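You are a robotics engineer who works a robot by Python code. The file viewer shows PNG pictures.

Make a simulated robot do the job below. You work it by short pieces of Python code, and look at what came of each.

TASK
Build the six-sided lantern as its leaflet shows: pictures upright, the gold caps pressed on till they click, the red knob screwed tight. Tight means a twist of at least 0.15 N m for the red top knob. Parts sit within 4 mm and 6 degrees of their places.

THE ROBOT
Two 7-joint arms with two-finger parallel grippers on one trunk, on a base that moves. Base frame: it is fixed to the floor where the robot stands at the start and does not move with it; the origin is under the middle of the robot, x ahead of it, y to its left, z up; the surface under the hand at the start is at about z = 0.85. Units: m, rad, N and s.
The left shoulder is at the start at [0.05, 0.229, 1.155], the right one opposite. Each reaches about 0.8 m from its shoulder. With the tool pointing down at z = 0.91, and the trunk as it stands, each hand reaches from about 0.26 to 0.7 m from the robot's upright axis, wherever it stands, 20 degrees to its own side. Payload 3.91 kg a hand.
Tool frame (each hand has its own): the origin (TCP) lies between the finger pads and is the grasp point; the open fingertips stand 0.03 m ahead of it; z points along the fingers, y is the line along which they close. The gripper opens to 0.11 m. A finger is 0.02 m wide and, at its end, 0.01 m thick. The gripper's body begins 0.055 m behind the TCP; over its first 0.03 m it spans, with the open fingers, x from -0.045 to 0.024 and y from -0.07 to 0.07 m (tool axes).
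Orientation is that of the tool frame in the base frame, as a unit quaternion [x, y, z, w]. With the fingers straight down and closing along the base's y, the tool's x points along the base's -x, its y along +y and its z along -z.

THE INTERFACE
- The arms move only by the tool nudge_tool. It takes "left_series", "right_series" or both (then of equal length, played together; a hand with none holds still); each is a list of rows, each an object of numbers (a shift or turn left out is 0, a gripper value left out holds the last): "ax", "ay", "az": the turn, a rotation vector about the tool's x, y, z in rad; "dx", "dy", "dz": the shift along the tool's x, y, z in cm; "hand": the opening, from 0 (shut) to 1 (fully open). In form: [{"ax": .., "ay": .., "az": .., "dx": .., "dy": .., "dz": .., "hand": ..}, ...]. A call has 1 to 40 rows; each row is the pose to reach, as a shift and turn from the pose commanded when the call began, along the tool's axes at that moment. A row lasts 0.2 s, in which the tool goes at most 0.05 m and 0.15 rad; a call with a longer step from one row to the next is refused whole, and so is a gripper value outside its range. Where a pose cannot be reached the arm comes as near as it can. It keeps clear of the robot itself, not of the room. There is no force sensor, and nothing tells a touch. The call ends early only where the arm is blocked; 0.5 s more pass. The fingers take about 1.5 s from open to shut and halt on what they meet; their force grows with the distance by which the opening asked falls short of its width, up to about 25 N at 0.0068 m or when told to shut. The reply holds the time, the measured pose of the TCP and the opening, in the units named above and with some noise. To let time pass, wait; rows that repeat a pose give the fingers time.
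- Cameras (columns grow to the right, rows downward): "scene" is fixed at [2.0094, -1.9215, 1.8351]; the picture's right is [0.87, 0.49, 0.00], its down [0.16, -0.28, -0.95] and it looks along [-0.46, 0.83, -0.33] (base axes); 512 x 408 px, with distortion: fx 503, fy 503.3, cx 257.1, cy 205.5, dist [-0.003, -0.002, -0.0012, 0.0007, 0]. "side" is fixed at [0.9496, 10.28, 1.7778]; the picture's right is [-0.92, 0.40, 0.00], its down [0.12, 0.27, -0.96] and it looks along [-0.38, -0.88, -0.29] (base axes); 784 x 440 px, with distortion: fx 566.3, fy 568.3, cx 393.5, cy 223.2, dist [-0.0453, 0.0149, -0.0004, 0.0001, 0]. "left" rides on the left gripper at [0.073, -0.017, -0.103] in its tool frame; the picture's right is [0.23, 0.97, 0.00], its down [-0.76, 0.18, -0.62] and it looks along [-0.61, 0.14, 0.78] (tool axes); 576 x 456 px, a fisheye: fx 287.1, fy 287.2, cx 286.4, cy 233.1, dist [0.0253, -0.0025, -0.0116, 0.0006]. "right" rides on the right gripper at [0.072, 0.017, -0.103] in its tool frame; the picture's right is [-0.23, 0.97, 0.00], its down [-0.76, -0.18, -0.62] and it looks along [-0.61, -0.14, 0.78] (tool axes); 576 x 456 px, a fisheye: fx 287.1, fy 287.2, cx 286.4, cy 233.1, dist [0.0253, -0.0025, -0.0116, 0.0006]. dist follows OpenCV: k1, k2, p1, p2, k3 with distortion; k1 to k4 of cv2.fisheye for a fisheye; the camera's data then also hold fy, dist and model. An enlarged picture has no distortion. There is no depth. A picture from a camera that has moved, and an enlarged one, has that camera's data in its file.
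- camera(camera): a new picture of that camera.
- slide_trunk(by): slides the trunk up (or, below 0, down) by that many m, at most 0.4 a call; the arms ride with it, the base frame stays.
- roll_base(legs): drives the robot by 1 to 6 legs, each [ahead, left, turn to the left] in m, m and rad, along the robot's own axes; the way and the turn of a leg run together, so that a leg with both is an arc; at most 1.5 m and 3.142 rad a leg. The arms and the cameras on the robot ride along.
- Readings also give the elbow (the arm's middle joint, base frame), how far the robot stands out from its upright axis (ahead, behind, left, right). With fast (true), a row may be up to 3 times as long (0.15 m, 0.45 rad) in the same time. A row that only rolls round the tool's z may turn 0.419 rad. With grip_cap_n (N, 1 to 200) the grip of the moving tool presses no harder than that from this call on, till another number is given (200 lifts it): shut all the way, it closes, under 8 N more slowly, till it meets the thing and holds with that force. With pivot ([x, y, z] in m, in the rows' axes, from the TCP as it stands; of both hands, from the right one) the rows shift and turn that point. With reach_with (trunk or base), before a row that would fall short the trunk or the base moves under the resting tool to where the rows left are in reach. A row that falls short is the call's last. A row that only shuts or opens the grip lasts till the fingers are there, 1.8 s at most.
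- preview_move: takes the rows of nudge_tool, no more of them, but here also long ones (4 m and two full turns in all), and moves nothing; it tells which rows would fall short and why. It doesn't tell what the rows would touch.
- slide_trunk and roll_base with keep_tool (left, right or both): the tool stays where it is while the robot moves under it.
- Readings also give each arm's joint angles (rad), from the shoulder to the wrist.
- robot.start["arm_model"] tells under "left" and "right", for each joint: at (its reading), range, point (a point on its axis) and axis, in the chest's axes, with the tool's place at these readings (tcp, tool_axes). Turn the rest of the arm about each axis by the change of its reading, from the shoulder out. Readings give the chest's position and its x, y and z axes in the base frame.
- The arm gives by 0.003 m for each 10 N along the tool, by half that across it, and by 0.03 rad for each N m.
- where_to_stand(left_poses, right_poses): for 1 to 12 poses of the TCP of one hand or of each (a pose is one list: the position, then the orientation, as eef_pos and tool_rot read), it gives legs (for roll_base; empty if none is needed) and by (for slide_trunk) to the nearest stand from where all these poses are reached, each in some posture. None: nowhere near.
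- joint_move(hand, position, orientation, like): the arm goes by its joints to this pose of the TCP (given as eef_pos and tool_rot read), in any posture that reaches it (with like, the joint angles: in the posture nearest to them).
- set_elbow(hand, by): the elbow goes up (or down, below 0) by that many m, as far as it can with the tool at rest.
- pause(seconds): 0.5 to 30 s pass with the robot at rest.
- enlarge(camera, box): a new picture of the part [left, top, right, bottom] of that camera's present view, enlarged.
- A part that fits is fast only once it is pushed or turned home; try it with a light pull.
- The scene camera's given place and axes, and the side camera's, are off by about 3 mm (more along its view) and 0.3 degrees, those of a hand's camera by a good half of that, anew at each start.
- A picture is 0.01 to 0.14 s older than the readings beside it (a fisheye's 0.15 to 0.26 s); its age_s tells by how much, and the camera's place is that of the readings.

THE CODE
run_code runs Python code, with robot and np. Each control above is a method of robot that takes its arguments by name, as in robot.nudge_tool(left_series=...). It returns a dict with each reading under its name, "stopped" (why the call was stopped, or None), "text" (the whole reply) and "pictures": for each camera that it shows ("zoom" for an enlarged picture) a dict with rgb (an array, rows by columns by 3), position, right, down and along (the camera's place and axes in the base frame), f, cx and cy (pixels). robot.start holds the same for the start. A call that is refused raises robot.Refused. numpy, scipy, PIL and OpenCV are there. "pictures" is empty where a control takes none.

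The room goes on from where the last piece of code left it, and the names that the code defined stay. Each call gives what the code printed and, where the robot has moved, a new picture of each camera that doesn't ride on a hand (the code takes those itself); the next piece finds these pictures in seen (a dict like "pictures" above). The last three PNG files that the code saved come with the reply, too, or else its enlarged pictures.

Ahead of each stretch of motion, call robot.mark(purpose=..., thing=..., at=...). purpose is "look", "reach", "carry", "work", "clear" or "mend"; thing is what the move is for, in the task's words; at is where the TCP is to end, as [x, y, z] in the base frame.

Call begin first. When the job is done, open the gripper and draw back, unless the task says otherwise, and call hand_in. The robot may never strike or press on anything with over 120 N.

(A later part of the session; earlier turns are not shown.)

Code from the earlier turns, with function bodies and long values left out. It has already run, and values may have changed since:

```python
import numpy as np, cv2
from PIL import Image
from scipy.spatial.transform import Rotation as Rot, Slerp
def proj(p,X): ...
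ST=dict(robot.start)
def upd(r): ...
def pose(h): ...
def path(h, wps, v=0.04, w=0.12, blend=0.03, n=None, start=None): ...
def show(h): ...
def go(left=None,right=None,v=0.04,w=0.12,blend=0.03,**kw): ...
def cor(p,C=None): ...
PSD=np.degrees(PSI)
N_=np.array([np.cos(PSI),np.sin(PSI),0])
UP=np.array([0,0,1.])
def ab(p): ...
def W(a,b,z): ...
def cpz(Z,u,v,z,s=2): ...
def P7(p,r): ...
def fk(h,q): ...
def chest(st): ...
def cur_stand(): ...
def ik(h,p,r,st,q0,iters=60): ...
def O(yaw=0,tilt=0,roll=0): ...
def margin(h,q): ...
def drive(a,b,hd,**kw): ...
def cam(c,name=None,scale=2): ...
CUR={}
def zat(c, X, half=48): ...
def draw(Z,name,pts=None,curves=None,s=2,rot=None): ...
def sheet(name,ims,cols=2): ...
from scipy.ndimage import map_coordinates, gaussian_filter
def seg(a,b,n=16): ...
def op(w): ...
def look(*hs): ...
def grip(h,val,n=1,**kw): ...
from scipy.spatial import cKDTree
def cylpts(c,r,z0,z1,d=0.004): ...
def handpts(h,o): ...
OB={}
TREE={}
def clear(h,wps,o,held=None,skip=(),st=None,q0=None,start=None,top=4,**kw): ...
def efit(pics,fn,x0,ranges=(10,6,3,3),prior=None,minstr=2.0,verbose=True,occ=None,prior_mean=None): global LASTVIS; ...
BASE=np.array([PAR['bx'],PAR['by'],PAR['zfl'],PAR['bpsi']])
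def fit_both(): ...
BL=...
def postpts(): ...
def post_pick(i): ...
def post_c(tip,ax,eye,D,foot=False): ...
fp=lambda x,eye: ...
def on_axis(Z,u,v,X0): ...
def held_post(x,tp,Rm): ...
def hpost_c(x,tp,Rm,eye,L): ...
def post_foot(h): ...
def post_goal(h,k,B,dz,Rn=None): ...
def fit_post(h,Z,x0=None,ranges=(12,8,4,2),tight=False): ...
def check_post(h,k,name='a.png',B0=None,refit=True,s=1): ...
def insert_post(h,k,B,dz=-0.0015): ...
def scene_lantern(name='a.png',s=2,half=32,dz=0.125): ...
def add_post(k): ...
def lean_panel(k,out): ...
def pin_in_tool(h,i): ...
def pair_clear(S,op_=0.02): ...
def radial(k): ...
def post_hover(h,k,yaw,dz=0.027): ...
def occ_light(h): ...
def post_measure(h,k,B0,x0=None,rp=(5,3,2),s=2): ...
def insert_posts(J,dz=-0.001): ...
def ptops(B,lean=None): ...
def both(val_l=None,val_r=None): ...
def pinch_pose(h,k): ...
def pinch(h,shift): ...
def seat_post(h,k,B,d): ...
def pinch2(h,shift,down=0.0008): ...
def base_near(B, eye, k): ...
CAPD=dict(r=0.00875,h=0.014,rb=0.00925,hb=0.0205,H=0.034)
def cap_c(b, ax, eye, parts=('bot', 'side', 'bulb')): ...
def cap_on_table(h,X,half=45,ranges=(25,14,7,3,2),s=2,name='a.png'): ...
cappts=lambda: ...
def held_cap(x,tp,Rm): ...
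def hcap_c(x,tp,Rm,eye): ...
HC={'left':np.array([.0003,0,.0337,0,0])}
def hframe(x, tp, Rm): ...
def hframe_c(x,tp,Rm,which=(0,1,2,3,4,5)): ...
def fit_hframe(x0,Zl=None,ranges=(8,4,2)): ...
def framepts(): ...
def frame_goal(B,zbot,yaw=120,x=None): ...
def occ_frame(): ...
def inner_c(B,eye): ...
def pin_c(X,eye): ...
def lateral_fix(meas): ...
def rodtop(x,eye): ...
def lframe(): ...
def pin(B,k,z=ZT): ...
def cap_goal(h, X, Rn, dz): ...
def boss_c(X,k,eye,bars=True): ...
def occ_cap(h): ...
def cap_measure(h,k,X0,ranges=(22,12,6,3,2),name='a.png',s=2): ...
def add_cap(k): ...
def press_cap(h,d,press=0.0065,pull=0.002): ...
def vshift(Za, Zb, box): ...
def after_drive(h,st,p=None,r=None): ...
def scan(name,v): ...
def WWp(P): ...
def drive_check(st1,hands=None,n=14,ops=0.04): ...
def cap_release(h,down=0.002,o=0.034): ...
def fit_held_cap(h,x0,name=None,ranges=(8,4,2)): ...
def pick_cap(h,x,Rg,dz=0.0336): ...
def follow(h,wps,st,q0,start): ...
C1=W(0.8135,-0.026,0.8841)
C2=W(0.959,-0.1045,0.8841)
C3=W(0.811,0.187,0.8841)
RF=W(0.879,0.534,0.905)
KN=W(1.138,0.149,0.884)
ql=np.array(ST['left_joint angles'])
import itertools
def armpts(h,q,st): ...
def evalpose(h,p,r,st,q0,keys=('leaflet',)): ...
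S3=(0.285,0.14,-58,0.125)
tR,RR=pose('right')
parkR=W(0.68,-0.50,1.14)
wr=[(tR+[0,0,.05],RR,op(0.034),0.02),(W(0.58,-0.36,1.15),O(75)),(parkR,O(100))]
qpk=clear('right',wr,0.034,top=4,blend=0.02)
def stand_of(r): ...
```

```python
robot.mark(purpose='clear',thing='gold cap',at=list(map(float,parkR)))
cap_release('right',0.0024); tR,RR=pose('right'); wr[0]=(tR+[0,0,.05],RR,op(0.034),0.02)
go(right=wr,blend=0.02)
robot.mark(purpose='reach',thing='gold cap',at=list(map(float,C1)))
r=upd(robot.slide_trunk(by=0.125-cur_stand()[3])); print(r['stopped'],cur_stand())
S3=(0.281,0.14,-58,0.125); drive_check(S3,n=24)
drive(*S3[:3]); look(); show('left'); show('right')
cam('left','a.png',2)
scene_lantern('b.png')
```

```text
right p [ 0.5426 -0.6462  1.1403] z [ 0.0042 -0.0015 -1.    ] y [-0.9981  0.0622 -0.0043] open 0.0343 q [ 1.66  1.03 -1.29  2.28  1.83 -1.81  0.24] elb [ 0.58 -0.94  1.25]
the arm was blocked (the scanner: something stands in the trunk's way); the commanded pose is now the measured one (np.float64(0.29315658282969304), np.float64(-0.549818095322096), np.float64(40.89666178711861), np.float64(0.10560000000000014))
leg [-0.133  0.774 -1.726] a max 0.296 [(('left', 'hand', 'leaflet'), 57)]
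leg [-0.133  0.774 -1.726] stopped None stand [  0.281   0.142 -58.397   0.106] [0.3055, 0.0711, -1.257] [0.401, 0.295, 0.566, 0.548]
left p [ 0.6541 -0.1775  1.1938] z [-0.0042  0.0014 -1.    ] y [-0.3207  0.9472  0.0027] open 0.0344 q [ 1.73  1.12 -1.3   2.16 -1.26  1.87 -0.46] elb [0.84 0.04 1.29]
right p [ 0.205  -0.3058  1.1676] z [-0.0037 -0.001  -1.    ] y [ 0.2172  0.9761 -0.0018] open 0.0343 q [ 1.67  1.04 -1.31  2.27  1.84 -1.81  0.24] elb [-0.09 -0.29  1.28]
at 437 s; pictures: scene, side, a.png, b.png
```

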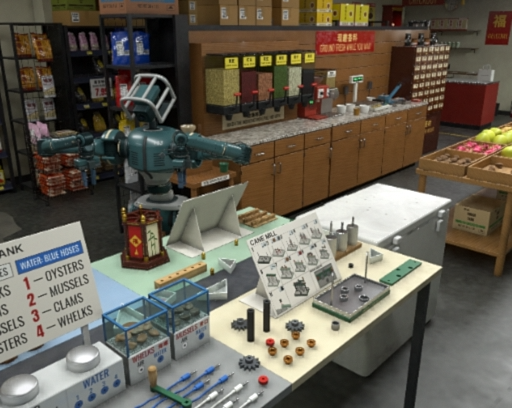

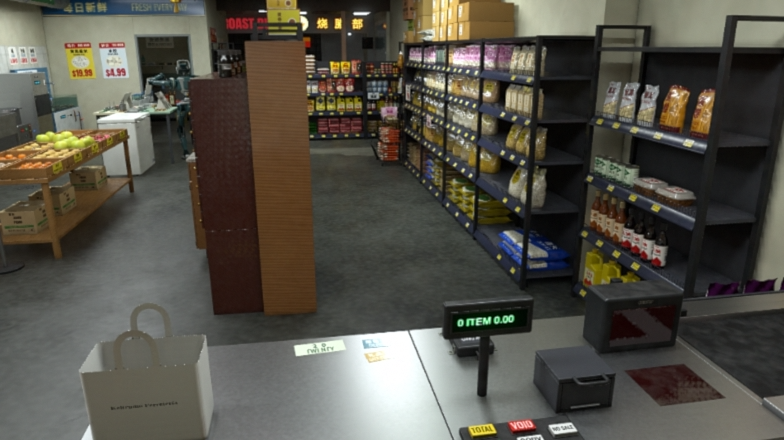

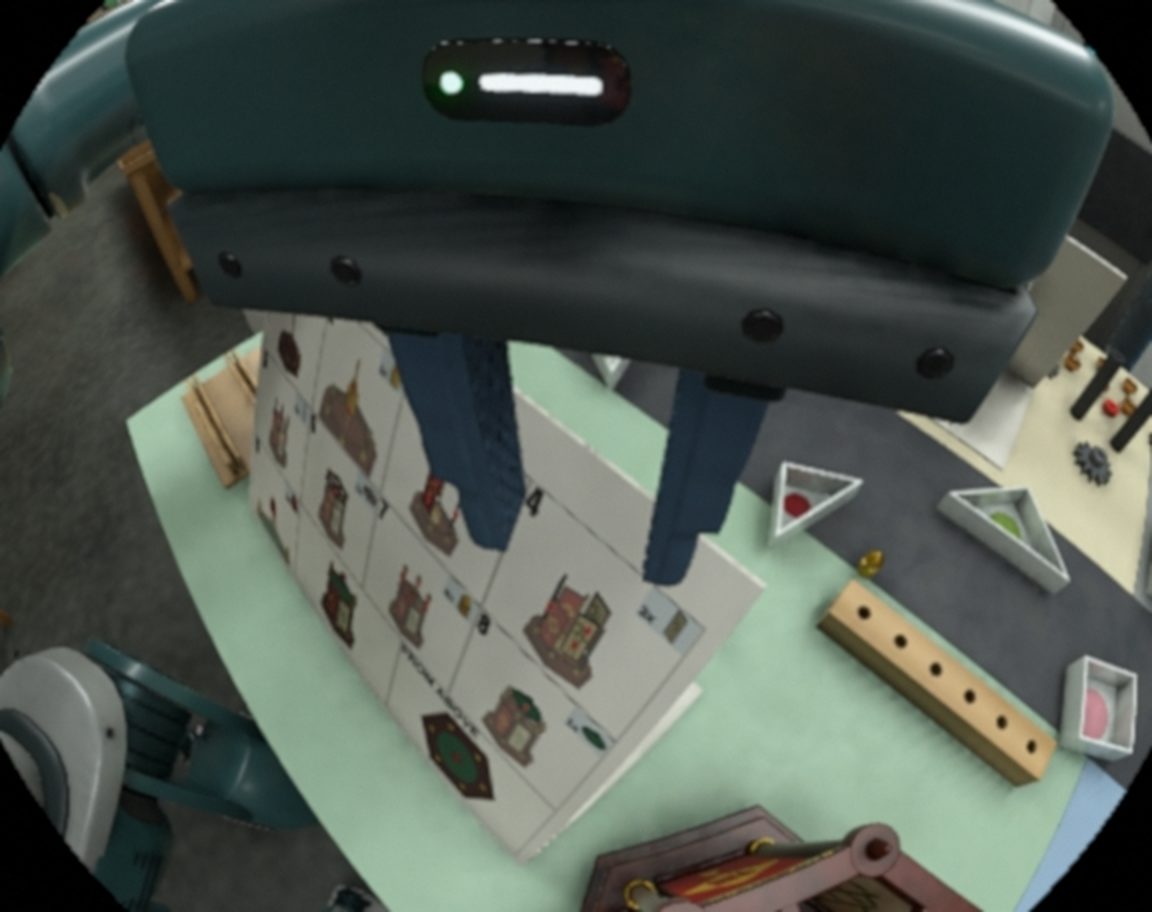

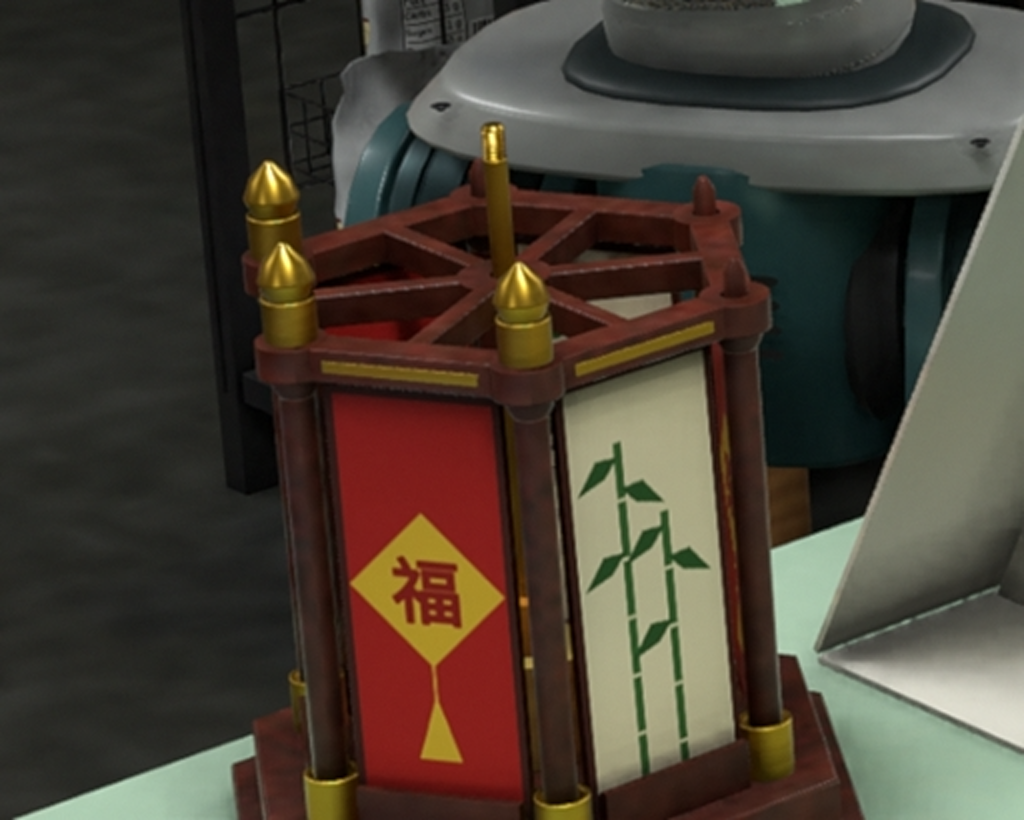

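```python
def clear2(h,wps,o,held=None,skip=(),st=None,q0=None,start=None,top=5,**kw):
    for k,v in OB.items():
        if k not in TREE or TREE[k][0] is not v: TREE[k]=(v,cKDTree(v))
    st=st or cur_stand(); q=np.array(ST[h+'_joint angles'] if q0 is None else q0,float); best={}; worst=0; mm=(9,0,0)
    seq=path(h,wps,start=start,**kw); prevp=start or pose(h)
    for i,(p,r,hd) in enumerate(seq):
        if hd is not None: o=hd*0.11
        q,e,el,wr_=ik(h,p,r,st,q,30); worst=max(worst,e); m=margin(h,q); mm=min(mm,(m.min(),int(m.argmin())+1,i))
        hp=handpts(h,o); groups={'hand':(np.vstack([p+r.apply(hp),(p+prevp[0])/2+Slerp([0,1],Rot.concatenate([prevp[1],r]))(0.5).apply(hp)]),0),'arm':armpts(h,q,st)}
        if held is not None: groups['held']=(np.vstack([p+r.apply(held),(p+prevp[0])/2+r.apply(held)]),0)
        prevp=(p,r)
        for g,(P,rad) in groups.items():
            for k in OB:
                if k in skip or (g,k) in skip: continue
                d=(TREE[k][1].query(P,distance_upper_bound=0.13)[0]-rad).min()
                if d<best.get((g,k),(0.06,))[0]: best[(g,k)]=(d,i)
    print('rows',len(seq),'err %.4f margin %.2f j%d@%d'%(worst,*mm),'q',np.round(q,2),'elb',np.round(el,2),' '.join('%s-%s %.0f@%d'%(a,b,d*1000,i) for (a,b),(d,i) in sorted(best.items(),key=lambda x:x[1][0])[:top]))
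    return q
pL=CUR['left']
t3_=[ab(cpz(pL,*uv,.885)) for uv in[(785,463),(862,481),(773,537)]]; print(np.round(t3_,3))
OB['tray_r']=np.vstack([seg(W(*t3_[i][:2],z),W(*t3_[(i+1)%3][:2],z),30) for i in range(3) for z in(.86,.873,.887)])
OB['c2']=cylpts(C2,.0093,.85,.885); OB['c3']=cylpts(C3,.0093,.85,.885)
sk=['table']
w1=[(W(0.825,-0.03,1.175),O(60),op(0.04)),(C1+[0,0,.12]+0.012*N_,O(90)),(C1+[0,0,.048],O(90),None,.025)]
q=clear2('left',w1+[(C1,O(90))],0.034,skip=sk,blend=0.02)
def capway(X,Rg,k,yaw,via):
    tg,Rt=cap_goal('left',pin(BL,k),O(yaw),0.017)
    return [(X+[0,0,.05]+0.004*N_,Rg,None,0.02)]+via+[(tg+[0,0,.035],Rt,None,0.03),(tg,Rt,None,0.012)],tg,Rt
wc,tg,Rt=capway(C1,O(90),0,150,[(W(0.83,-0.09,1.06),O(105)),(W(0.79,-0.15,1.14),O(130))])
q=clear2('left',wc,0.017,held=cappts(),q0=q,start=(C1,O(90)),skip=sk,blend=0.02)
```

```text
[[ 0.974  0.013  0.885]
 [ 1.012 -0.055  0.885]
 [ 0.9   -0.023  0.885]]
rows 15 err 0.0001 margin 0.13 j6@1 q [ 1.17  1.14 -1.65  1.68 -1.8   1.15  0.05] elb [0.81 0.25 1.2 ] hand-leaflet 21@14 arm-leaflet 43@12 hand-tray_r 50@14
rows 18 err 0.0002 margin 0.25 j6@11 q [ 1.58  0.74 -1.46  1.69 -1.55  1.69  1.45] elb [0.8  0.11 1.26] held-L_post0 5@17 hand-L_post0 10@17 held-L_frame 17@17 hand-L_frame 21@17 hand-leaflet 22@0
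at 437 s; pictures: none, as the robot has not moved
```

```python
robot.mark(purpose='reach',thing='gold cap',at=list(map(float,C1)))
go(left=w1,blend=0.02); look(); print(cur_stand(),np.round(ab(ST['left_elbow']),3) if 'left_elbow' in ST else [k for k in ST if 'elb' in k])
x1,_=cap_on_table('left',C1,half=50,ranges=(45,25,14,7,3,2),s=1,name='a.png')
cam('left','b.png',2)
cam('scene'); draw(zat('scene',W(0.78,0.05,1.08),60),'c.png')
q=clear2('left',[(x1+[0,0,.0336],O(90))],0.04,skip=sk)
```

```text
left p [ 0.7878 -0.2175  0.9335] z [ 0.0044  0.0009 -1.    ] y [-0.9711  0.2387 -0.004 ] open 0.0404 q [ 1.22  1.2  -1.57  1.76 -1.77  1.28  0.04] elb [0.85 0.06 1.21]
(np.float64(0.2819237103492352), np.float64(0.1405612732687085), np.float64(-58.396924109053046), np.float64(0.10550000000000015)) [0.81  0.262 1.213]
efit [ 0.7855 -0.2119  0.8506] n 26 med 0.49 in 0.73
left cap [ 0.8133 -0.0209  0.8506] in tool mm [-5.5  3.2 83.6]
rows 3 err 0.0002 margin 0.76 j6@0 q [ 1.14  1.16 -1.61  1.7  -1.82  1.16  0.04] elb [0.81 0.25 1.2 ] hand-leaflet 21@2 arm-leaflet 43@0 hand-tray_r 49@1
at 442 s; pictures: scene, side, a.png, b.png, c.png
```

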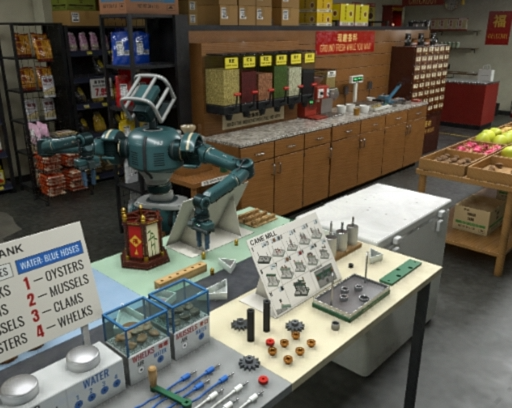

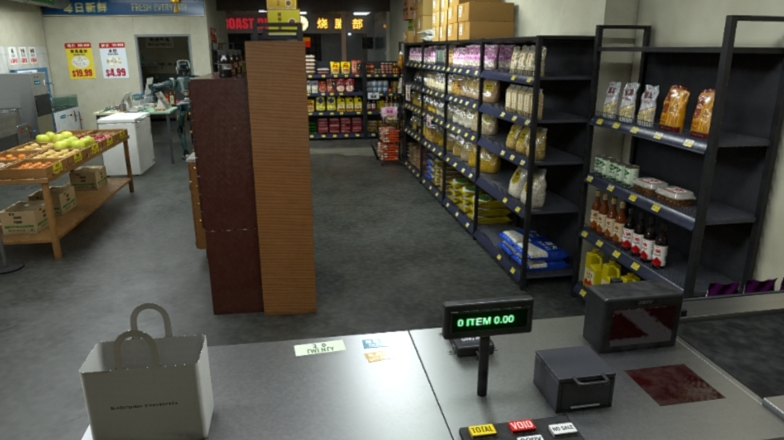

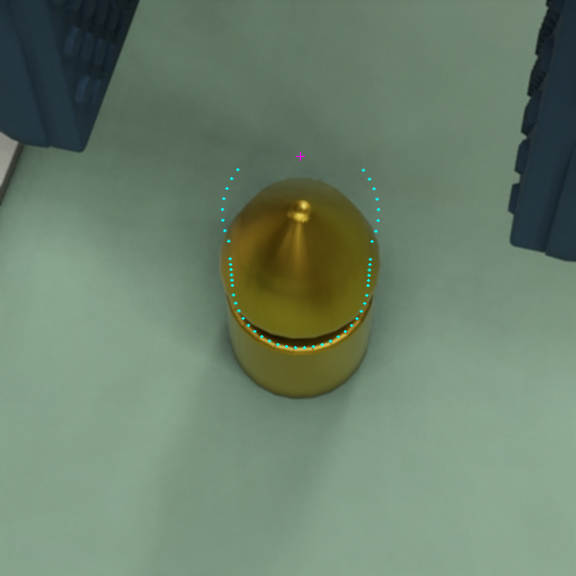

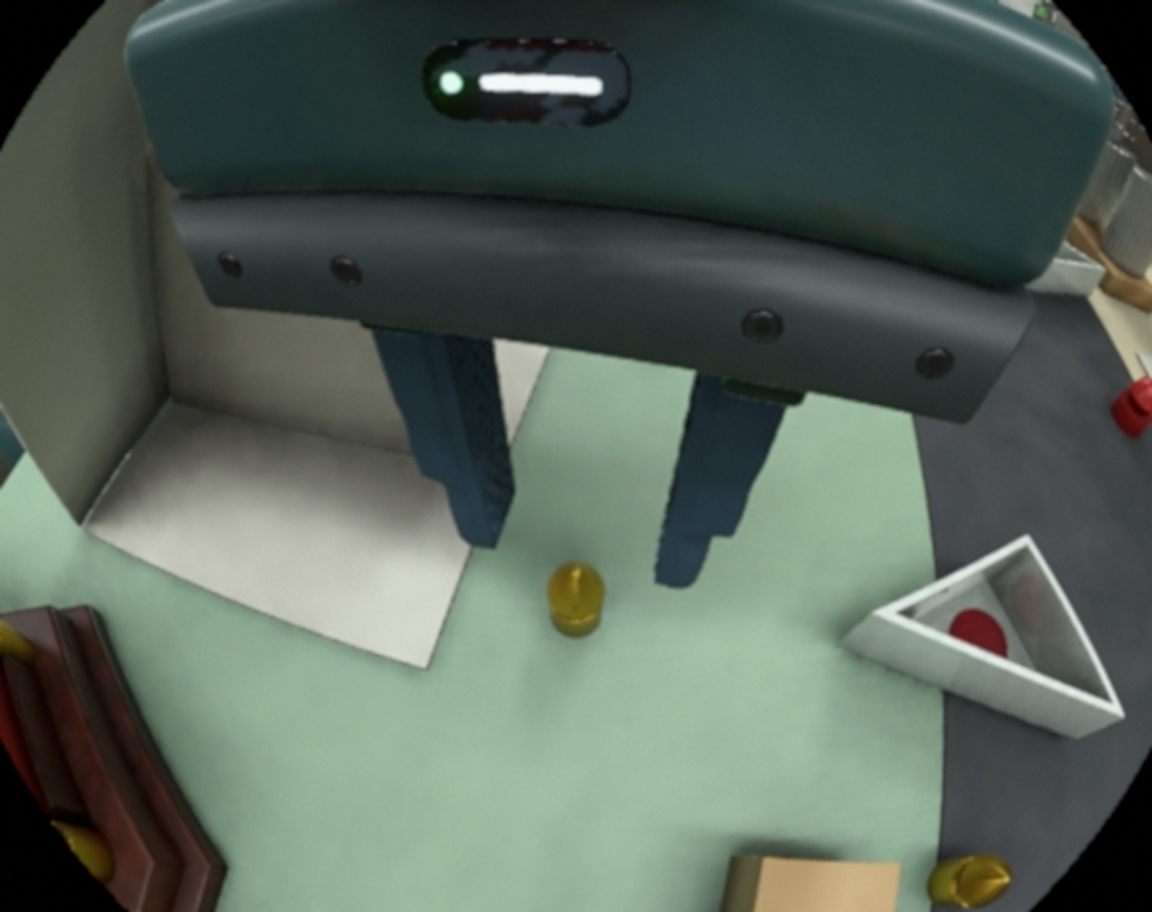

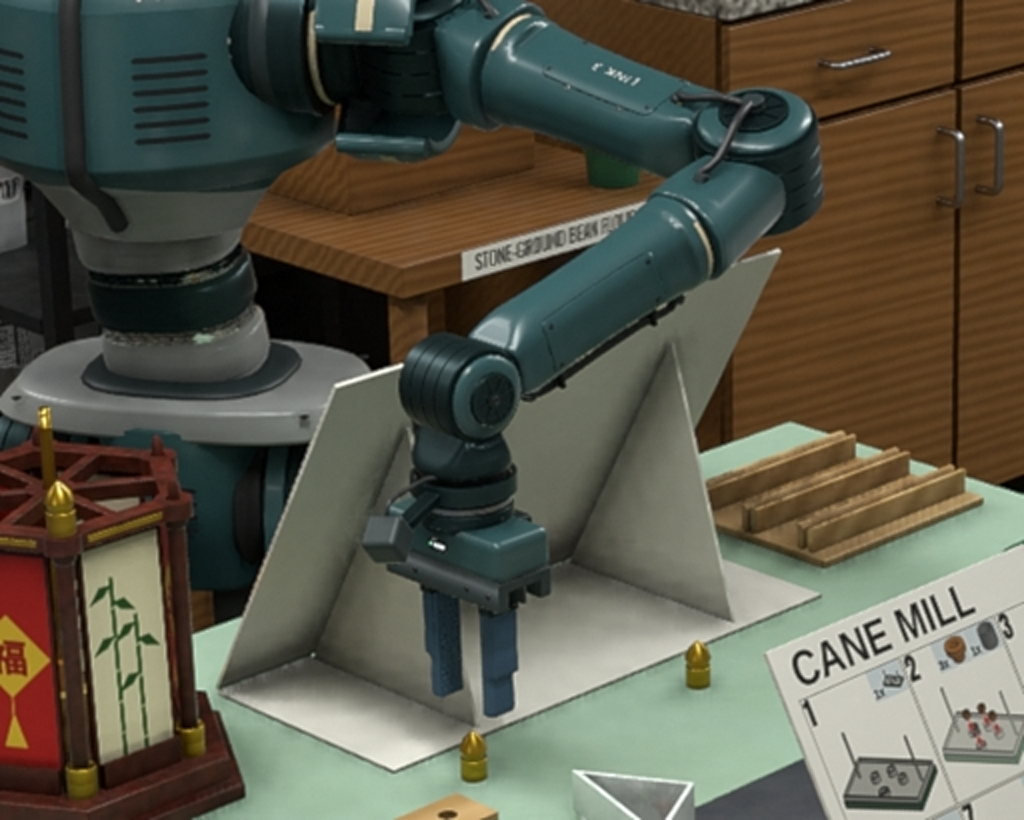

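```python
def coarse(Z,fn,X0,span=0.008,step=0.0005):
    q=cor(Z); im=gaussian_filter(np.asarray(Z['rgb']).astype(float),(1.5,1.5,0)); Cs=fn(X0,q['position']); P=np.vstack(Cs); uv=proj(q,P); Nn=[];i=0
    for C in Cs:
        t=np.gradient(uv[i:i+len(C)],axis=0); i+=len(C); t/=np.linalg.norm(t,axis=1)[:,None]+1e-12; Nn.append(np.stack([-t[:,1],t[:,0]],1))
    Nn=np.vstack(Nn); best=(-1,None); g=np.arange(-span,span+1e-9,step)
    for dx in g:
        for dy in g:
            u=proj(q,P+[dx,dy,0]); a=u+2.5*Nn; b=u-2.5*Nn
            s=np.sqrt(np.linalg.norm(np.stack([map_coordinates(im[...,c],[a[:,1],a[:,0]],order=1,mode='nearest')-map_coordinates(im[...,c],[b[:,1],b[:,0]],order=1,mode='nearest') for c in range(3)],1),axis=1)).mean()
            if s>best[0]: best=(s,(dx,dy))
    return X0+np.r_[best[1],0]
def cap_on_table(h,X,half=50,ranges=(6,3,2),s=1,name='a.png',span=0.007):
    Z=zat(h,np.r_[X[:2],0.865],half); fn=lambda x,eye: cap_c(x,UP,eye)
    x=efit([Z],fn,coarse(Z,fn,np.r_[X[:2],0.8508],span),ranges=(6,3,2),prior=[.005,.005,.0006])
    im=draw(Z,name,curves=cap_c(x,UP,cor(Z)['position']),pts={'':x+[0,0,CAPD['H']]},s=s); tp,Rm=pose(h); print(h,'cap',np.round(ab(x),4),'in tool mm',np.round(Rm.inv().apply(x-tp)*1000,1)); return x,im
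x1,_=cap_on_table('left',C1)
ZK1=zat('left',W(1.138,0.149,0.868),18); draw(ZK1,'b.png',pts={'k':W(1.138,0.149,0.851)},s=2);
```

```text
efit [ 0.7855 -0.2185  0.851 ] n 50 med 0.54 in 0.72
left cap [ 0.8148 -0.0273  0.851 ] in tool mm [ 1.   1.7 83.2]
at 442 s; pictures: a.png, b.png
```

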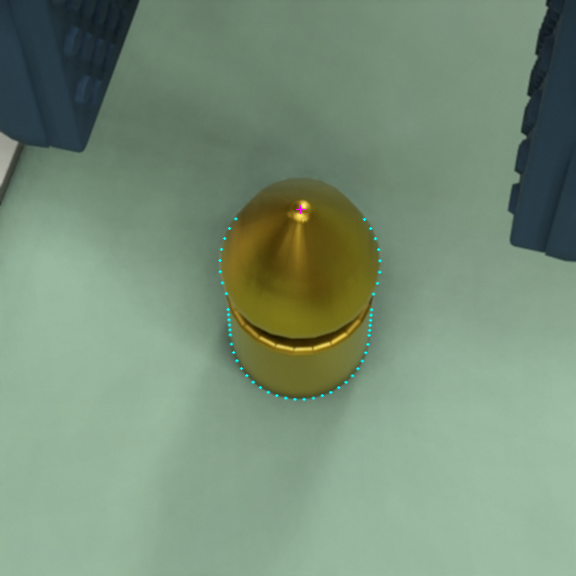

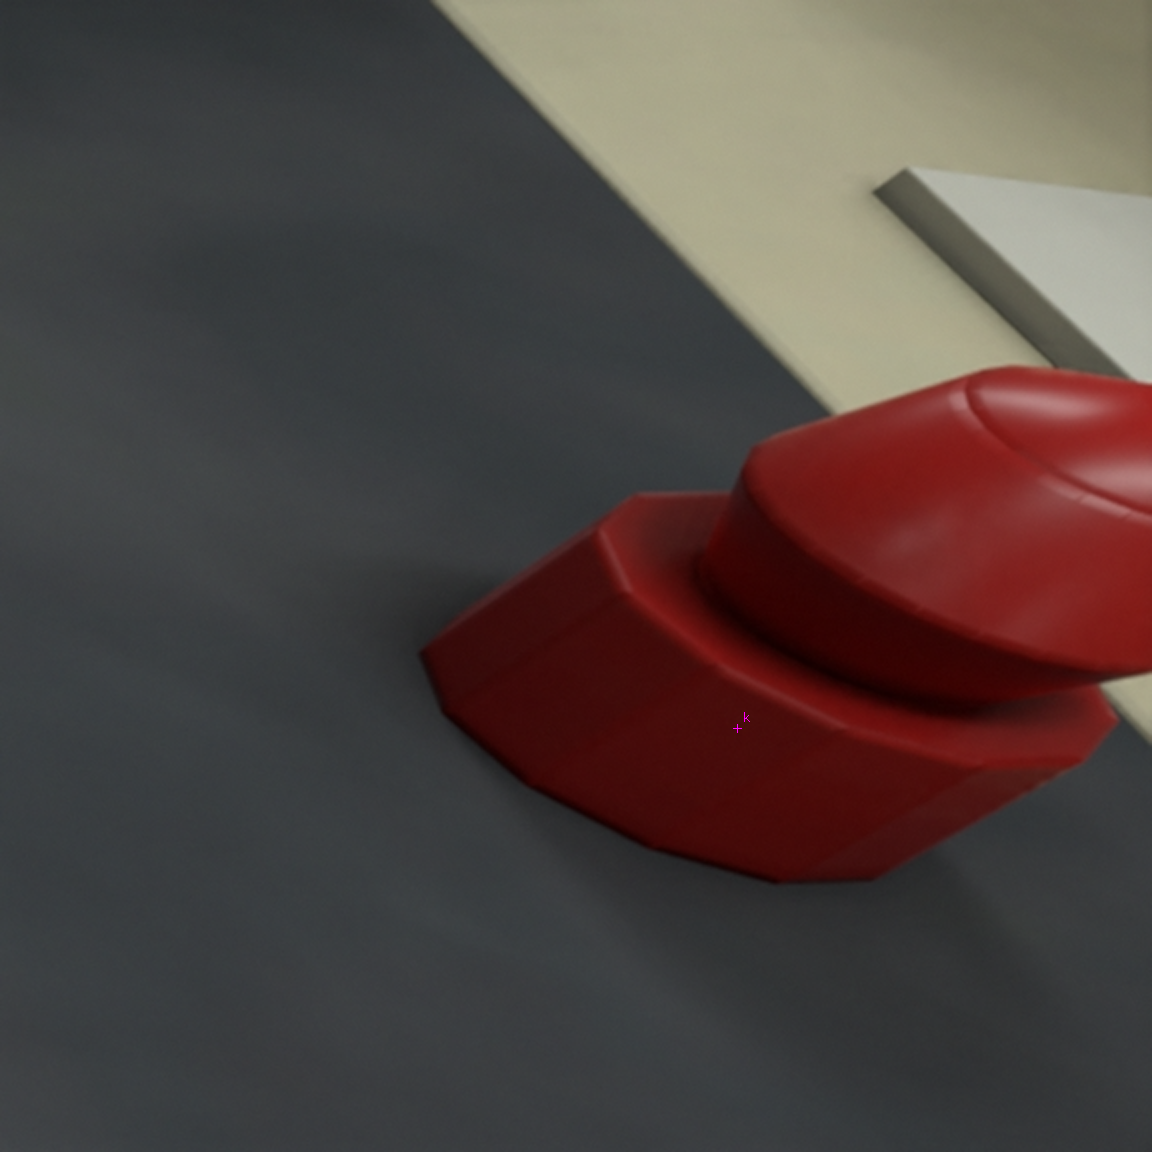

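```python
def pick_cap(h,x,Rg,dz=0.0336):
    g=x-Rg.apply([0,0,dz])
    go(**{h:[(g+[0,0,.028],Rg,None,0.012),(g,Rg,None,0.01)]},blend=0.005); look()
    xb,im=cap_on_table(h,x,half=60,name=None,span=0.003); tp,Rm=pose(h); t=Rm.inv().apply(xb-tp)
    if abs(t[0])>0.003 or abs(t[1])>0.003: print('off!'); Image.fromarray(im).save('c.png'); return False
    grip(h,0); look(); up=Rm.inv().apply(-UP); HC[h],im2=fit_held_cap(h,np.array([t[0],0,t[2],up[0]/up[2],0])); sheet('c.png',[im,im2]); return True
if pick_cap('left',x1,O(90)):
    print(HC['left']); tl,Rl=pose('left')
    wc,tg,Rt=capway(tl,Rl,0,150,[(W(0.83,-0.09,1.06),O(105)),(W(0.79,-0.15,1.14),O(130))])
    robot.mark(purpose='carry',thing='gold cap',at=list(map(float,tg-[0,0,.017])))
    go(left=wc,blend=0.02); look()
    X0,d,_=cap_measure('left',0,pin(BL,0),ranges=(30,18,10,5,3,2))
    cam('scene'); ZS0=zat('scene',pin(BASE,0),10); draw(ZS0,'b.png')
```

```text
left p [ 0.7872 -0.2172  0.8842] z [-0.0053  0.0035 -1.    ] y [-0.9711  0.2387  0.006 ] open 0.0404 q [ 1.17  1.13 -1.65  1.66 -1.79  1.16  0.02] elb [0.84 0.05 1.2 ]
efit [ 0.784  -0.2193  0.8512] n 50 med 0.49 in 0.80
left cap [ 0.8136 -0.0285  0.8512] in tool mm [ 0.2  0.  32.8]
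opening 0.0172 None
efit [ 0.0003 -0.0003  0.0328] n 22 med 0.28 in 0.91
[ 0.0003 -0.0003  0.0328  0.0011  0.    ]
left p [ 0.6371 -0.329   1.1078] z [-0.0015  0.0071 -1.    ] y [-0.6875 -0.7262 -0.0041] open 0.0172 q [ 1.58  0.73 -1.46  1.68 -1.55  1.69  1.44] elb [ 0.8  -0.08  1.26]
efit [ 0.6377 -0.3294  1.059 ] n 53 med 0.44 in 0.68
left boss [ 0.6377 -0.3294  1.059 ] cap off mm [-0.3  0.9 16.7] tool [-0.9 -0.5  0. ] tilt [-1.6 -5.7]
at 449 s; pictures: scene, side, c.png, a.png, b.png
```

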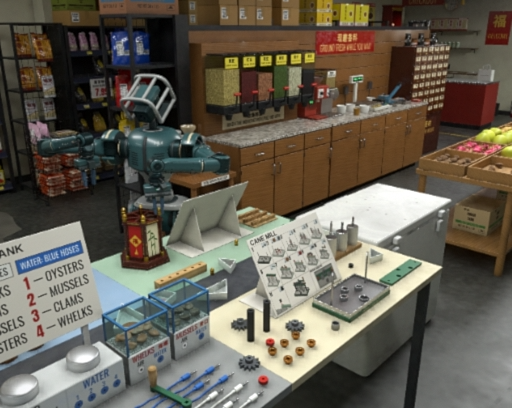

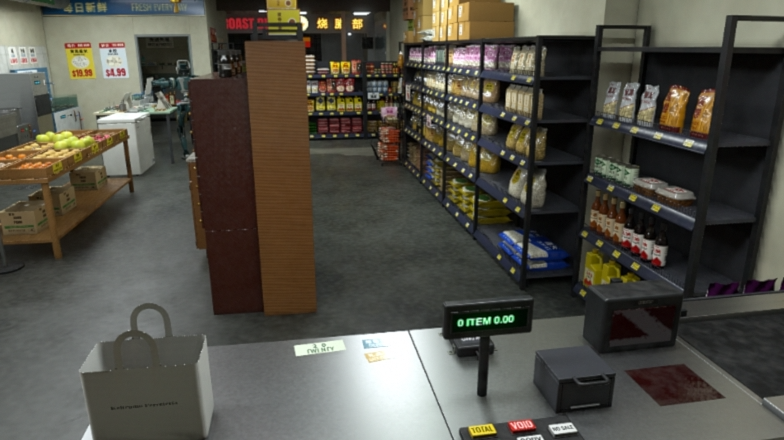

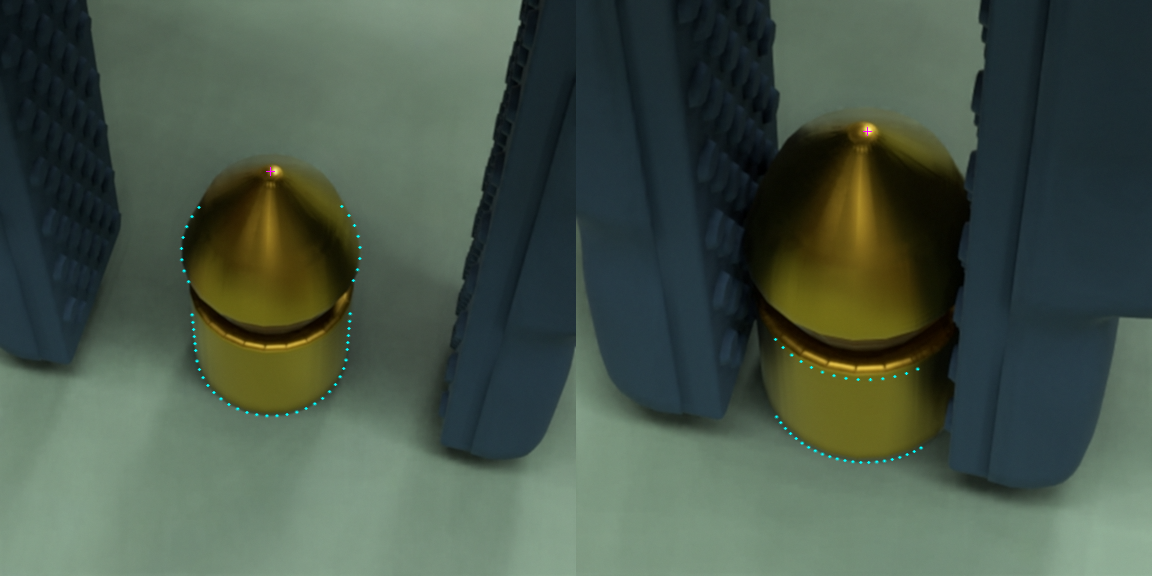

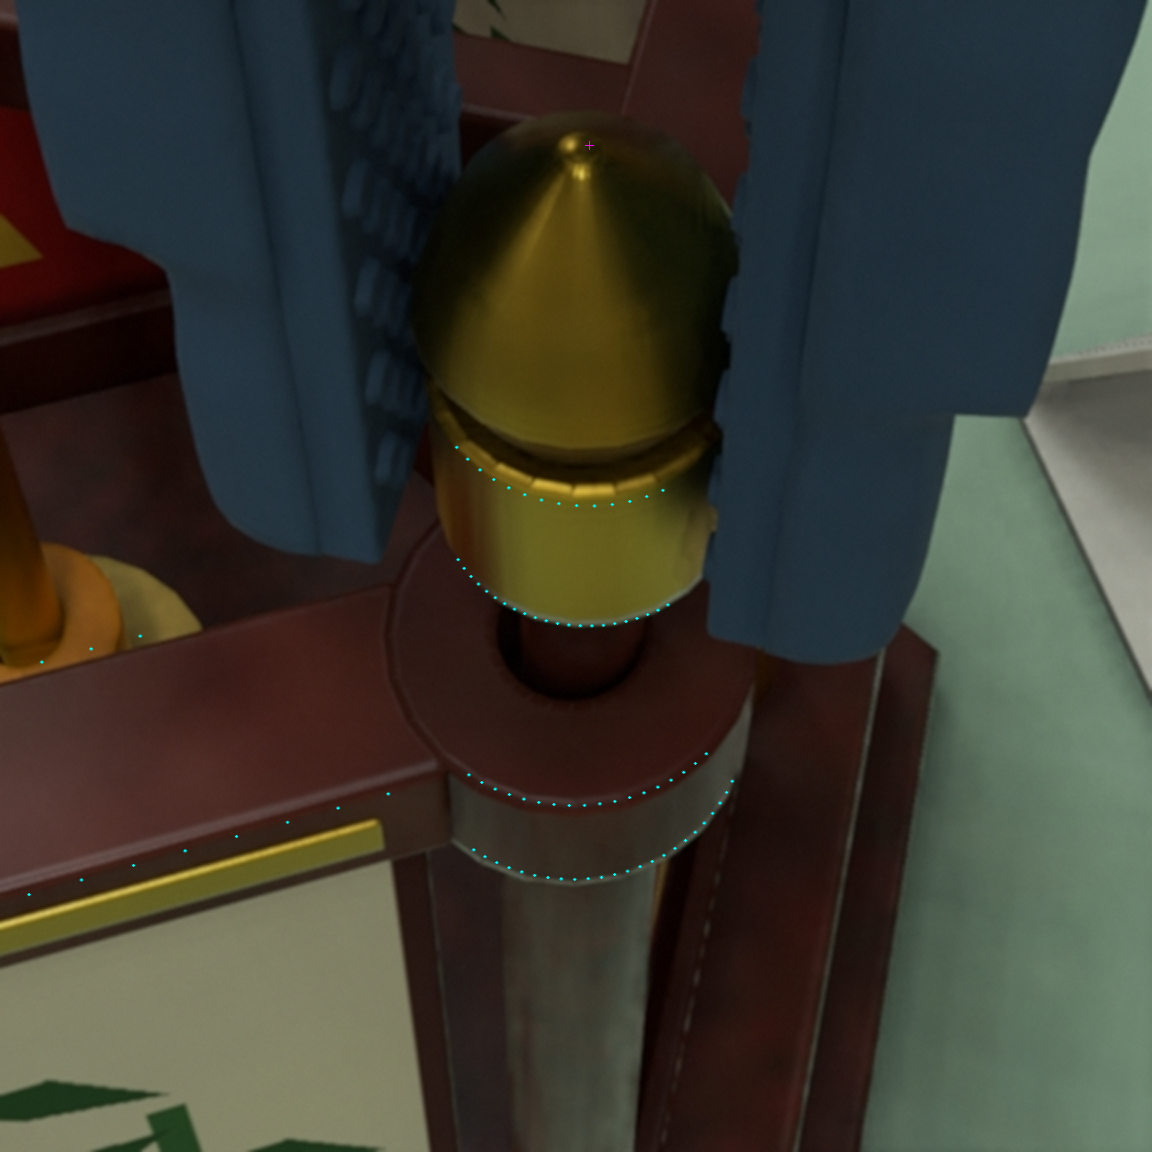

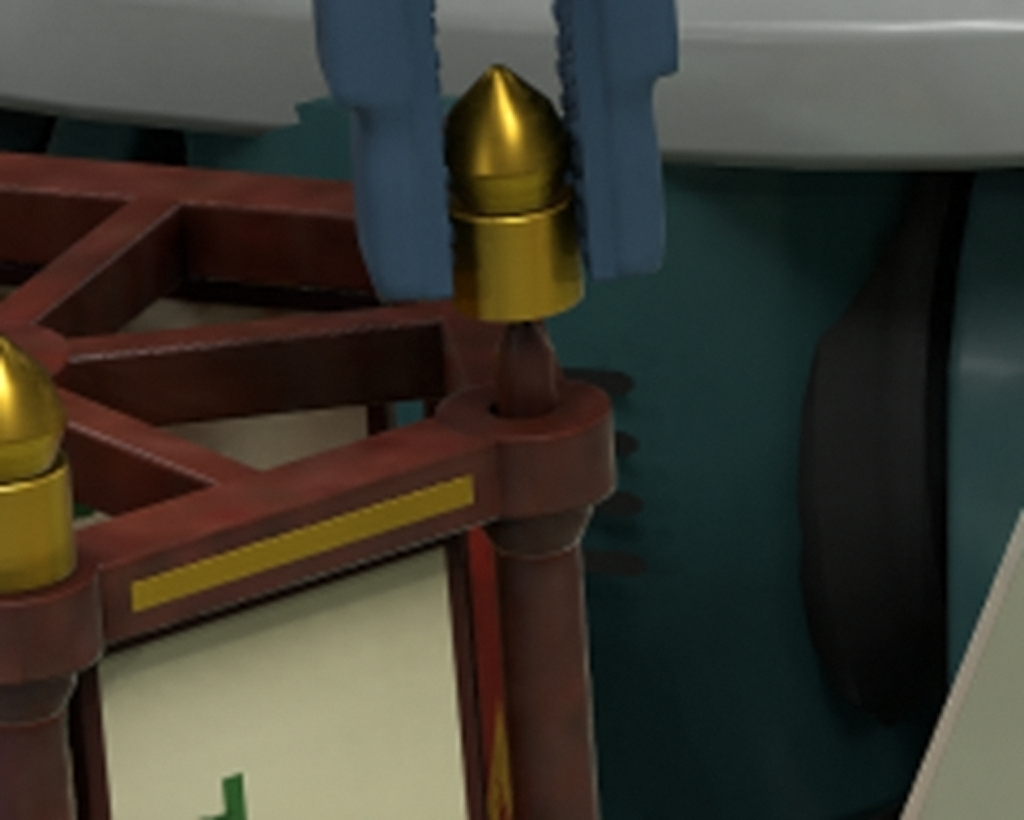

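```python
tl,Rl=pose('left'); d=Rl.apply([-0.0013,-0.0001,0])*[1,1,0]+[0,0,.0155]
robot.mark(purpose='work',thing='gold cap',at=list(map(float,tl-d)))
press_cap('left',d,press=0.007,pull=0.0024)
cam('scene'); Zs_=zat('scene',pin(BASE,0),10); draw(Zs_,'b.png'); print('strip',vshift(ZS0,Zs_,(380,465,485,540)),'collar',vshift(ZS0,Zs_,(485,505,620,570)))
_,d2,_=cap_measure('left',0,X0+[0,0,.003],ranges=(12,6,3,2),s=1)
```

```text
left p [ 0.6397 -0.3302  1.0941] z [-0.0045 -0.0004 -1.    ] y [-0.6875 -0.7262  0.0033] open 0.0172 q [ 1.55  0.74 -1.47  1.68 -1.57  1.66  1.44] elb [ 0.8  -0.08  1.26]
travel mm [ -1.3  -1.1 -14.2] expected z -13.100000000000001
strip (np.int64(-2), np.int64(-7), 0.969489574432373) collar (np.int64(-8), np.int64(-6), 0.939496636390686)
efit [ 0.6361 -0.3296  1.062 ] n 37 med 0.37 in 0.70
left boss [ 0.6361 -0.3296  1.062 ] cap off mm [-0.2 -0.1 -0.6] tool [-0.   0.2  0. ] tilt [3.2 1.2]
at 453 s; pictures: scene, side, b.png, a.png
```

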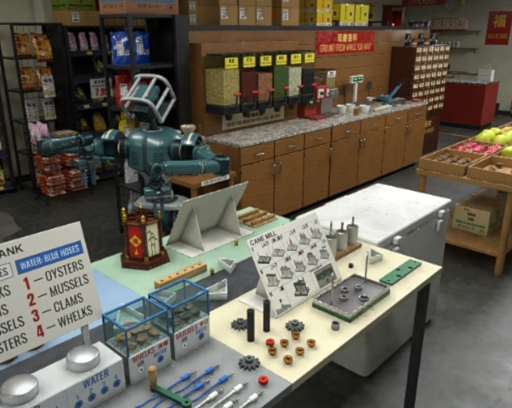

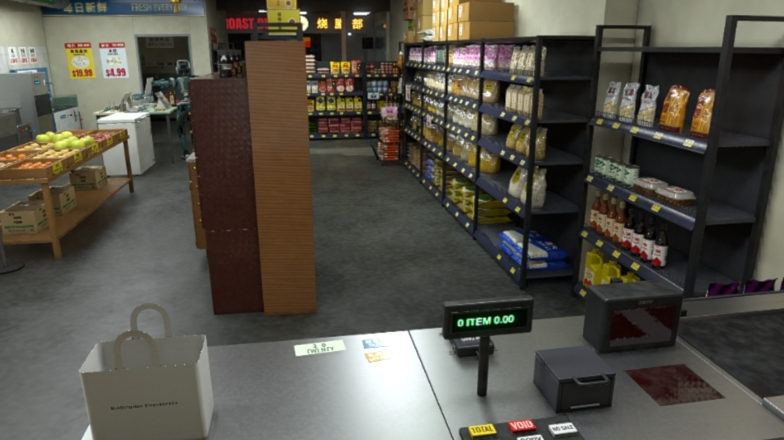

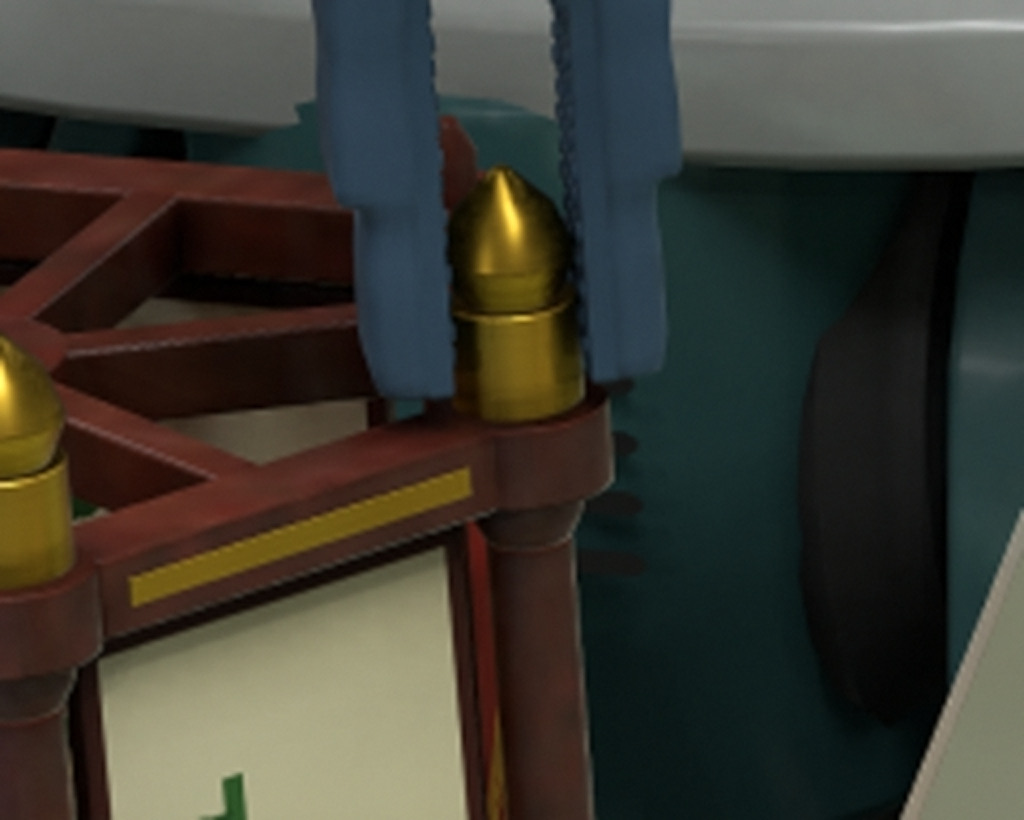

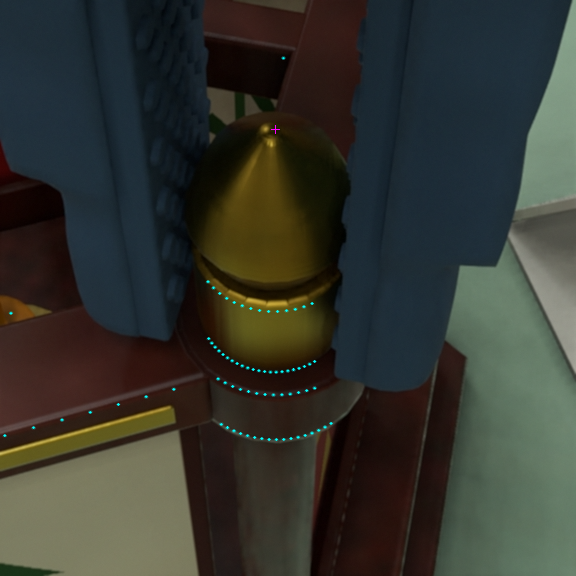

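```python
add_cap(0); OB.pop('c2',None)
tl,Rl=pose('left')
w2=[(tl+[0,0,.05],Rl,op(0.034),0.02),(W(0.85,-0.135,1.10),O(85),op(0.036)),(C2+[0,0,.10],O(30)),(C2+[0,0,.048],O(30),None,.025)]
q=clear2('left',w2+[(C2,O(30))],0.034,skip=sk,blend=0.02,top=7)
wc,tg,Rt=capway(C2,O(30),2,20,[(W(0.84,-0.15,1.10),O(28)),(W(0.74,-0.16,1.155),O(25))])
q=clear2('left',wc,0.017,held=cappts(),q0=q,start=(C2,O(30)),skip=sk,blend=0.02,top=9)
```

```text
rows 26 err 0.0000 margin 0.26 j6@3 q [ 1.2   0.72 -1.51  0.68 -1.6   1.24 -1.64] elb [0.78 0.12 1.17] hand-L_cap0 6@0 hand-L_frame 8@0 hand-L_post0 11@0 arm-leaflet 18@25 hand-block 19@24 hand-L_p5 23@0 hand-L_p0 28@0
rows 22 err 0.0001 margin 0.23 j6@11 q [ 1.59  0.48 -1.47  1.88 -1.52  1.67 -0.37] elb [0.76 0.04 1.27] held-L_post2 5@21 hand-L_post2 10@21 held-L_frame 16@21 hand-block 19@0 hand-L_frame 20@21 arm-leaflet 21@0 hand-rod 23@15 held-L_cap0 24@13 hand-L_cap0 27@13
at 453 s; pictures: none, as the robot has not moved
```

```python
st0=cur_stand()
for tz in (st0[3],0.126):
    st=(*st0[:3],tz); print('trunk',tz)
    for Rg in (O(30),O(0,10),O(0,15)):
        w=[(tl+[0,0,.05],Rl,op(0.034),0.02),(W(0.85,-0.135,1.10),O(75),op(0.036)),(C2-Rg.apply([0,0,.10]),Rg),(C2,Rg)]
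        q=clear2('left',w,0.034,skip=sk+['L_cap0','L_frame','L_post0','L_p5','L_p0'],blend=0.02,top=3,st=st)
    w=[(tl+[0,0,.08],Rl,op(0.034),0.02),(W(0.84,-0.05,1.18),O(130)),(W(0.83,0.187,1.16),O(130)),(C3+[0,0,.1],O(130)),(C3,O(130))]
    q=clear2('left',w,0.034,skip=sk+['L_cap0','L_frame','L_post0','L_p5','L_p0','c3'],blend=0.02,top=3,st=st)
    for Rg in (O(-8,30,180),O(-8,35,180),O(-8,40,180)):
        w=[(tl+[0,0,.08],Rl,op(0.034),0.02),(W(0.84,-0.05,1.18),O(160)),(KN-Rg.apply([0,0,.12]),Rg),(KN,Rg)]
        q=clear2('left',w,0.034,skip=sk+['L_cap0','L_frame','L_post0','L_p5','L_p0','c3'],blend=0.02,top=3,st=st)
```

```text
trunk 0.1051000000000002
rows 25 err 0.0002 margin 0.26 j6@3 q [ 1.2   0.72 -1.51  0.68 -1.6   1.24 -1.64] elb [0.78 0.12 1.17] arm-leaflet 18@24 hand-block 19@23 hand-tray_r 30@24
rows 29 err 0.0002 margin 0.26 j6@3 q [ 1.23  0.8  -1.61  0.92 -1.77  1.13 -1.92] elb [0.79 0.14 1.18] hand-tray_r 25@28 hand-block 27@27 arm-leaflet 28@28
rows 30 err 0.0002 margin 0.26 j6@3 q [ 1.24  0.82 -1.66  1.01 -1.87  1.1  -1.8 ] elb [0.8  0.15 1.18] hand-tray_r 25@29 hand-block 27@29 arm-leaflet 32@29
rows 24 err 0.0000 margin 0.12 j6@14 q [ 1.43  1.77 -2.12  2.01 -1.88  0.94  0.48] elb [0.74 0.42 1.25] hand-leaflet 24@19 arm-leaflet 26@23 hand-L_cap5 40@0
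rows 23 err 0.0002 margin 0.15 j6@8 q [ 1.1   1.19 -1.74  0.74 -1.52  0.56  0.57] elb [0.8  0.27 1.2 ] hand-L_cap5 40@0 arm-leaflet 43@22 hand-rod 44@0
rows 23 err 0.0002 margin 0.15 j6@8 q [ 1.12  1.23 -1.81  0.84 -1.71  0.46  0.8 ] elb [0.8  0.28 1.2 ] hand-L_cap5 40@0 hand-rod 44@0 arm-leaflet 47@22
rows 23 err 0.0002 margin 0.15 j6@8 q [ 1.13  1.25 -1.88  0.91 -1.99  0.38  1.11] elb [0.8  0.28 1.2 ] hand-L_cap5 40@0 hand-rod 44@0 hand-L_post5 50@0
trunk 0.126
rows 25 err 0.0002 margin 0.30 j6@3 q [ 1.17  0.67 -1.52  0.59 -1.58  1.2  -1.68] elb [0.78 0.11 1.18] hand-block 19@23 arm-leaflet 26@24 hand-tray_r 30@24
rows 29 err 0.0002 margin 0.30 j6@3 q [ 1.19  0.76 -1.62  0.86 -1.75  1.09 -1.94] elb [0.79 0.13 1.19] hand-tray_r 25@28 hand-block 27@27 arm-leaflet 38@28
rows 30 err 0.0002 margin 0.30 j6@3 q [ 1.21  0.79 -1.67  0.95 -1.86  1.05 -1.82] elb [0.79 0.14 1.2 ] hand-tray_r 25@29 hand-block 27@29 hand-L_cap5 40@0
rows 24 err 0.0000 margin 0.19 j6@9 q [ 1.38  1.71 -2.15  1.97 -1.9   0.86  0.52] elb [0.75 0.4  1.27] hand-leaflet 24@19 arm-leaflet 30@23 hand-L_cap5 40@0
rows 23 err 0.0001 margin 0.20 j6@8 q [ 1.03  1.13 -1.72  0.65 -1.45  0.53  0.51] elb [0.8  0.25 1.2 ] hand-L_cap5 40@0 hand-rod 44@0 arm-leaflet 49@22
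rows 23 err 0.0001 margin 0.20 j6@8 q [ 1.05  1.17 -1.8   0.75 -1.65  0.41  0.75] elb [0.8  0.26 1.21] hand-L_cap5 40@0 hand-rod 44@0 hand-L_post5 50@0
rows 23 err 0.0001 margin 0.20 j6@8 q [ 1.08  1.19 -1.9   0.83 -1.95  0.33  1.11] elb [0.8  0.27 1.21] hand-L_cap5 40@0 hand-rod 44@0 hand-L_post5 50@0
at 453 s; pictures: none, as the robot has not moved
```

```python
def cap_grasp(x,Rg,dz=0.0336): return x+[0,0,.011]-Rg.apply([0,0,dz-.011])
Rg=O(5,10); g2=cap_grasp(np.r_[C2[:2],.8508],Rg,0.0348)
robot.mark(purpose='clear',thing='gold cap',at=list(map(float,tl+[0,0,.05])))
cap_release('left',0.0016); tl,Rl=pose('left')
w2=[(tl+[0,0,.05],Rl,op(0.034),0.02),(W(0.85,-0.135,1.10),O(70,4),op(0.036)),(g2+[0,0,.10]-0.01*N_,Rg),(g2+[0,0,.048],Rg,None,.025)]
q=clear2('left',w2+[(g2,Rg)],0.034,skip=sk,blend=0.02,top=7)
robot.mark(purpose='reach',thing='gold cap',at=list(map(float,g2)))
go(left=w2,blend=0.02); look(); print(cur_stand(),np.round(ab(ST['left_elbow']),3))
x2,_=cap_on_table('left',C2)
q=clear2('left',[(cap_grasp(x2,Rg,.0348),Rg)],0.036,skip=sk)
cam('left','b.png',2)
```

```text
rows 29 err 0.0002 margin 0.25 j6@6 q [ 1.23  0.8  -1.62  0.93 -1.77  1.15 -1.82] elb [0.79 0.14 1.18] hand-L_cap0 6@0 hand-L_frame 6@0 hand-L_post0 11@0 hand-L_p5 21@0 hand-block 24@28 hand-L_p0 26@0 hand-tray_r 27@27
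left p [ 0.9053 -0.3257  0.9337] z [ 0.1739 -0.0269 -0.9844] y [ 0.1483  0.9889 -0.0009] open 0.0359 q [ 1.32  0.86 -1.6   1.04 -1.78  1.25 -1.8 ] elb [ 0.81 -0.04  1.2 ]
(np.float64(0.2796767407852953), np.float64(0.14176590092019575), np.float64(-58.396924109053046), np.float64(0.10260000000000002)) [0.8   0.157 1.198]
efit [ 0.9054 -0.3306  0.8514] n 50 med 0.51 in 0.76
left cap [ 0.9578 -0.108   0.8514] in tool mm [11.6 -2.5 82.8]
rows 3 err 0.0000 margin 0.77 j6@0 q [ 1.24  0.78 -1.61  0.91 -1.77  1.16 -1.83] elb [0.79 0.14 1.18] hand-block 22@2 arm-leaflet 26@2 hand-tray_r 30@1
at 460 s; pictures: scene, side, a.png, b.png
```

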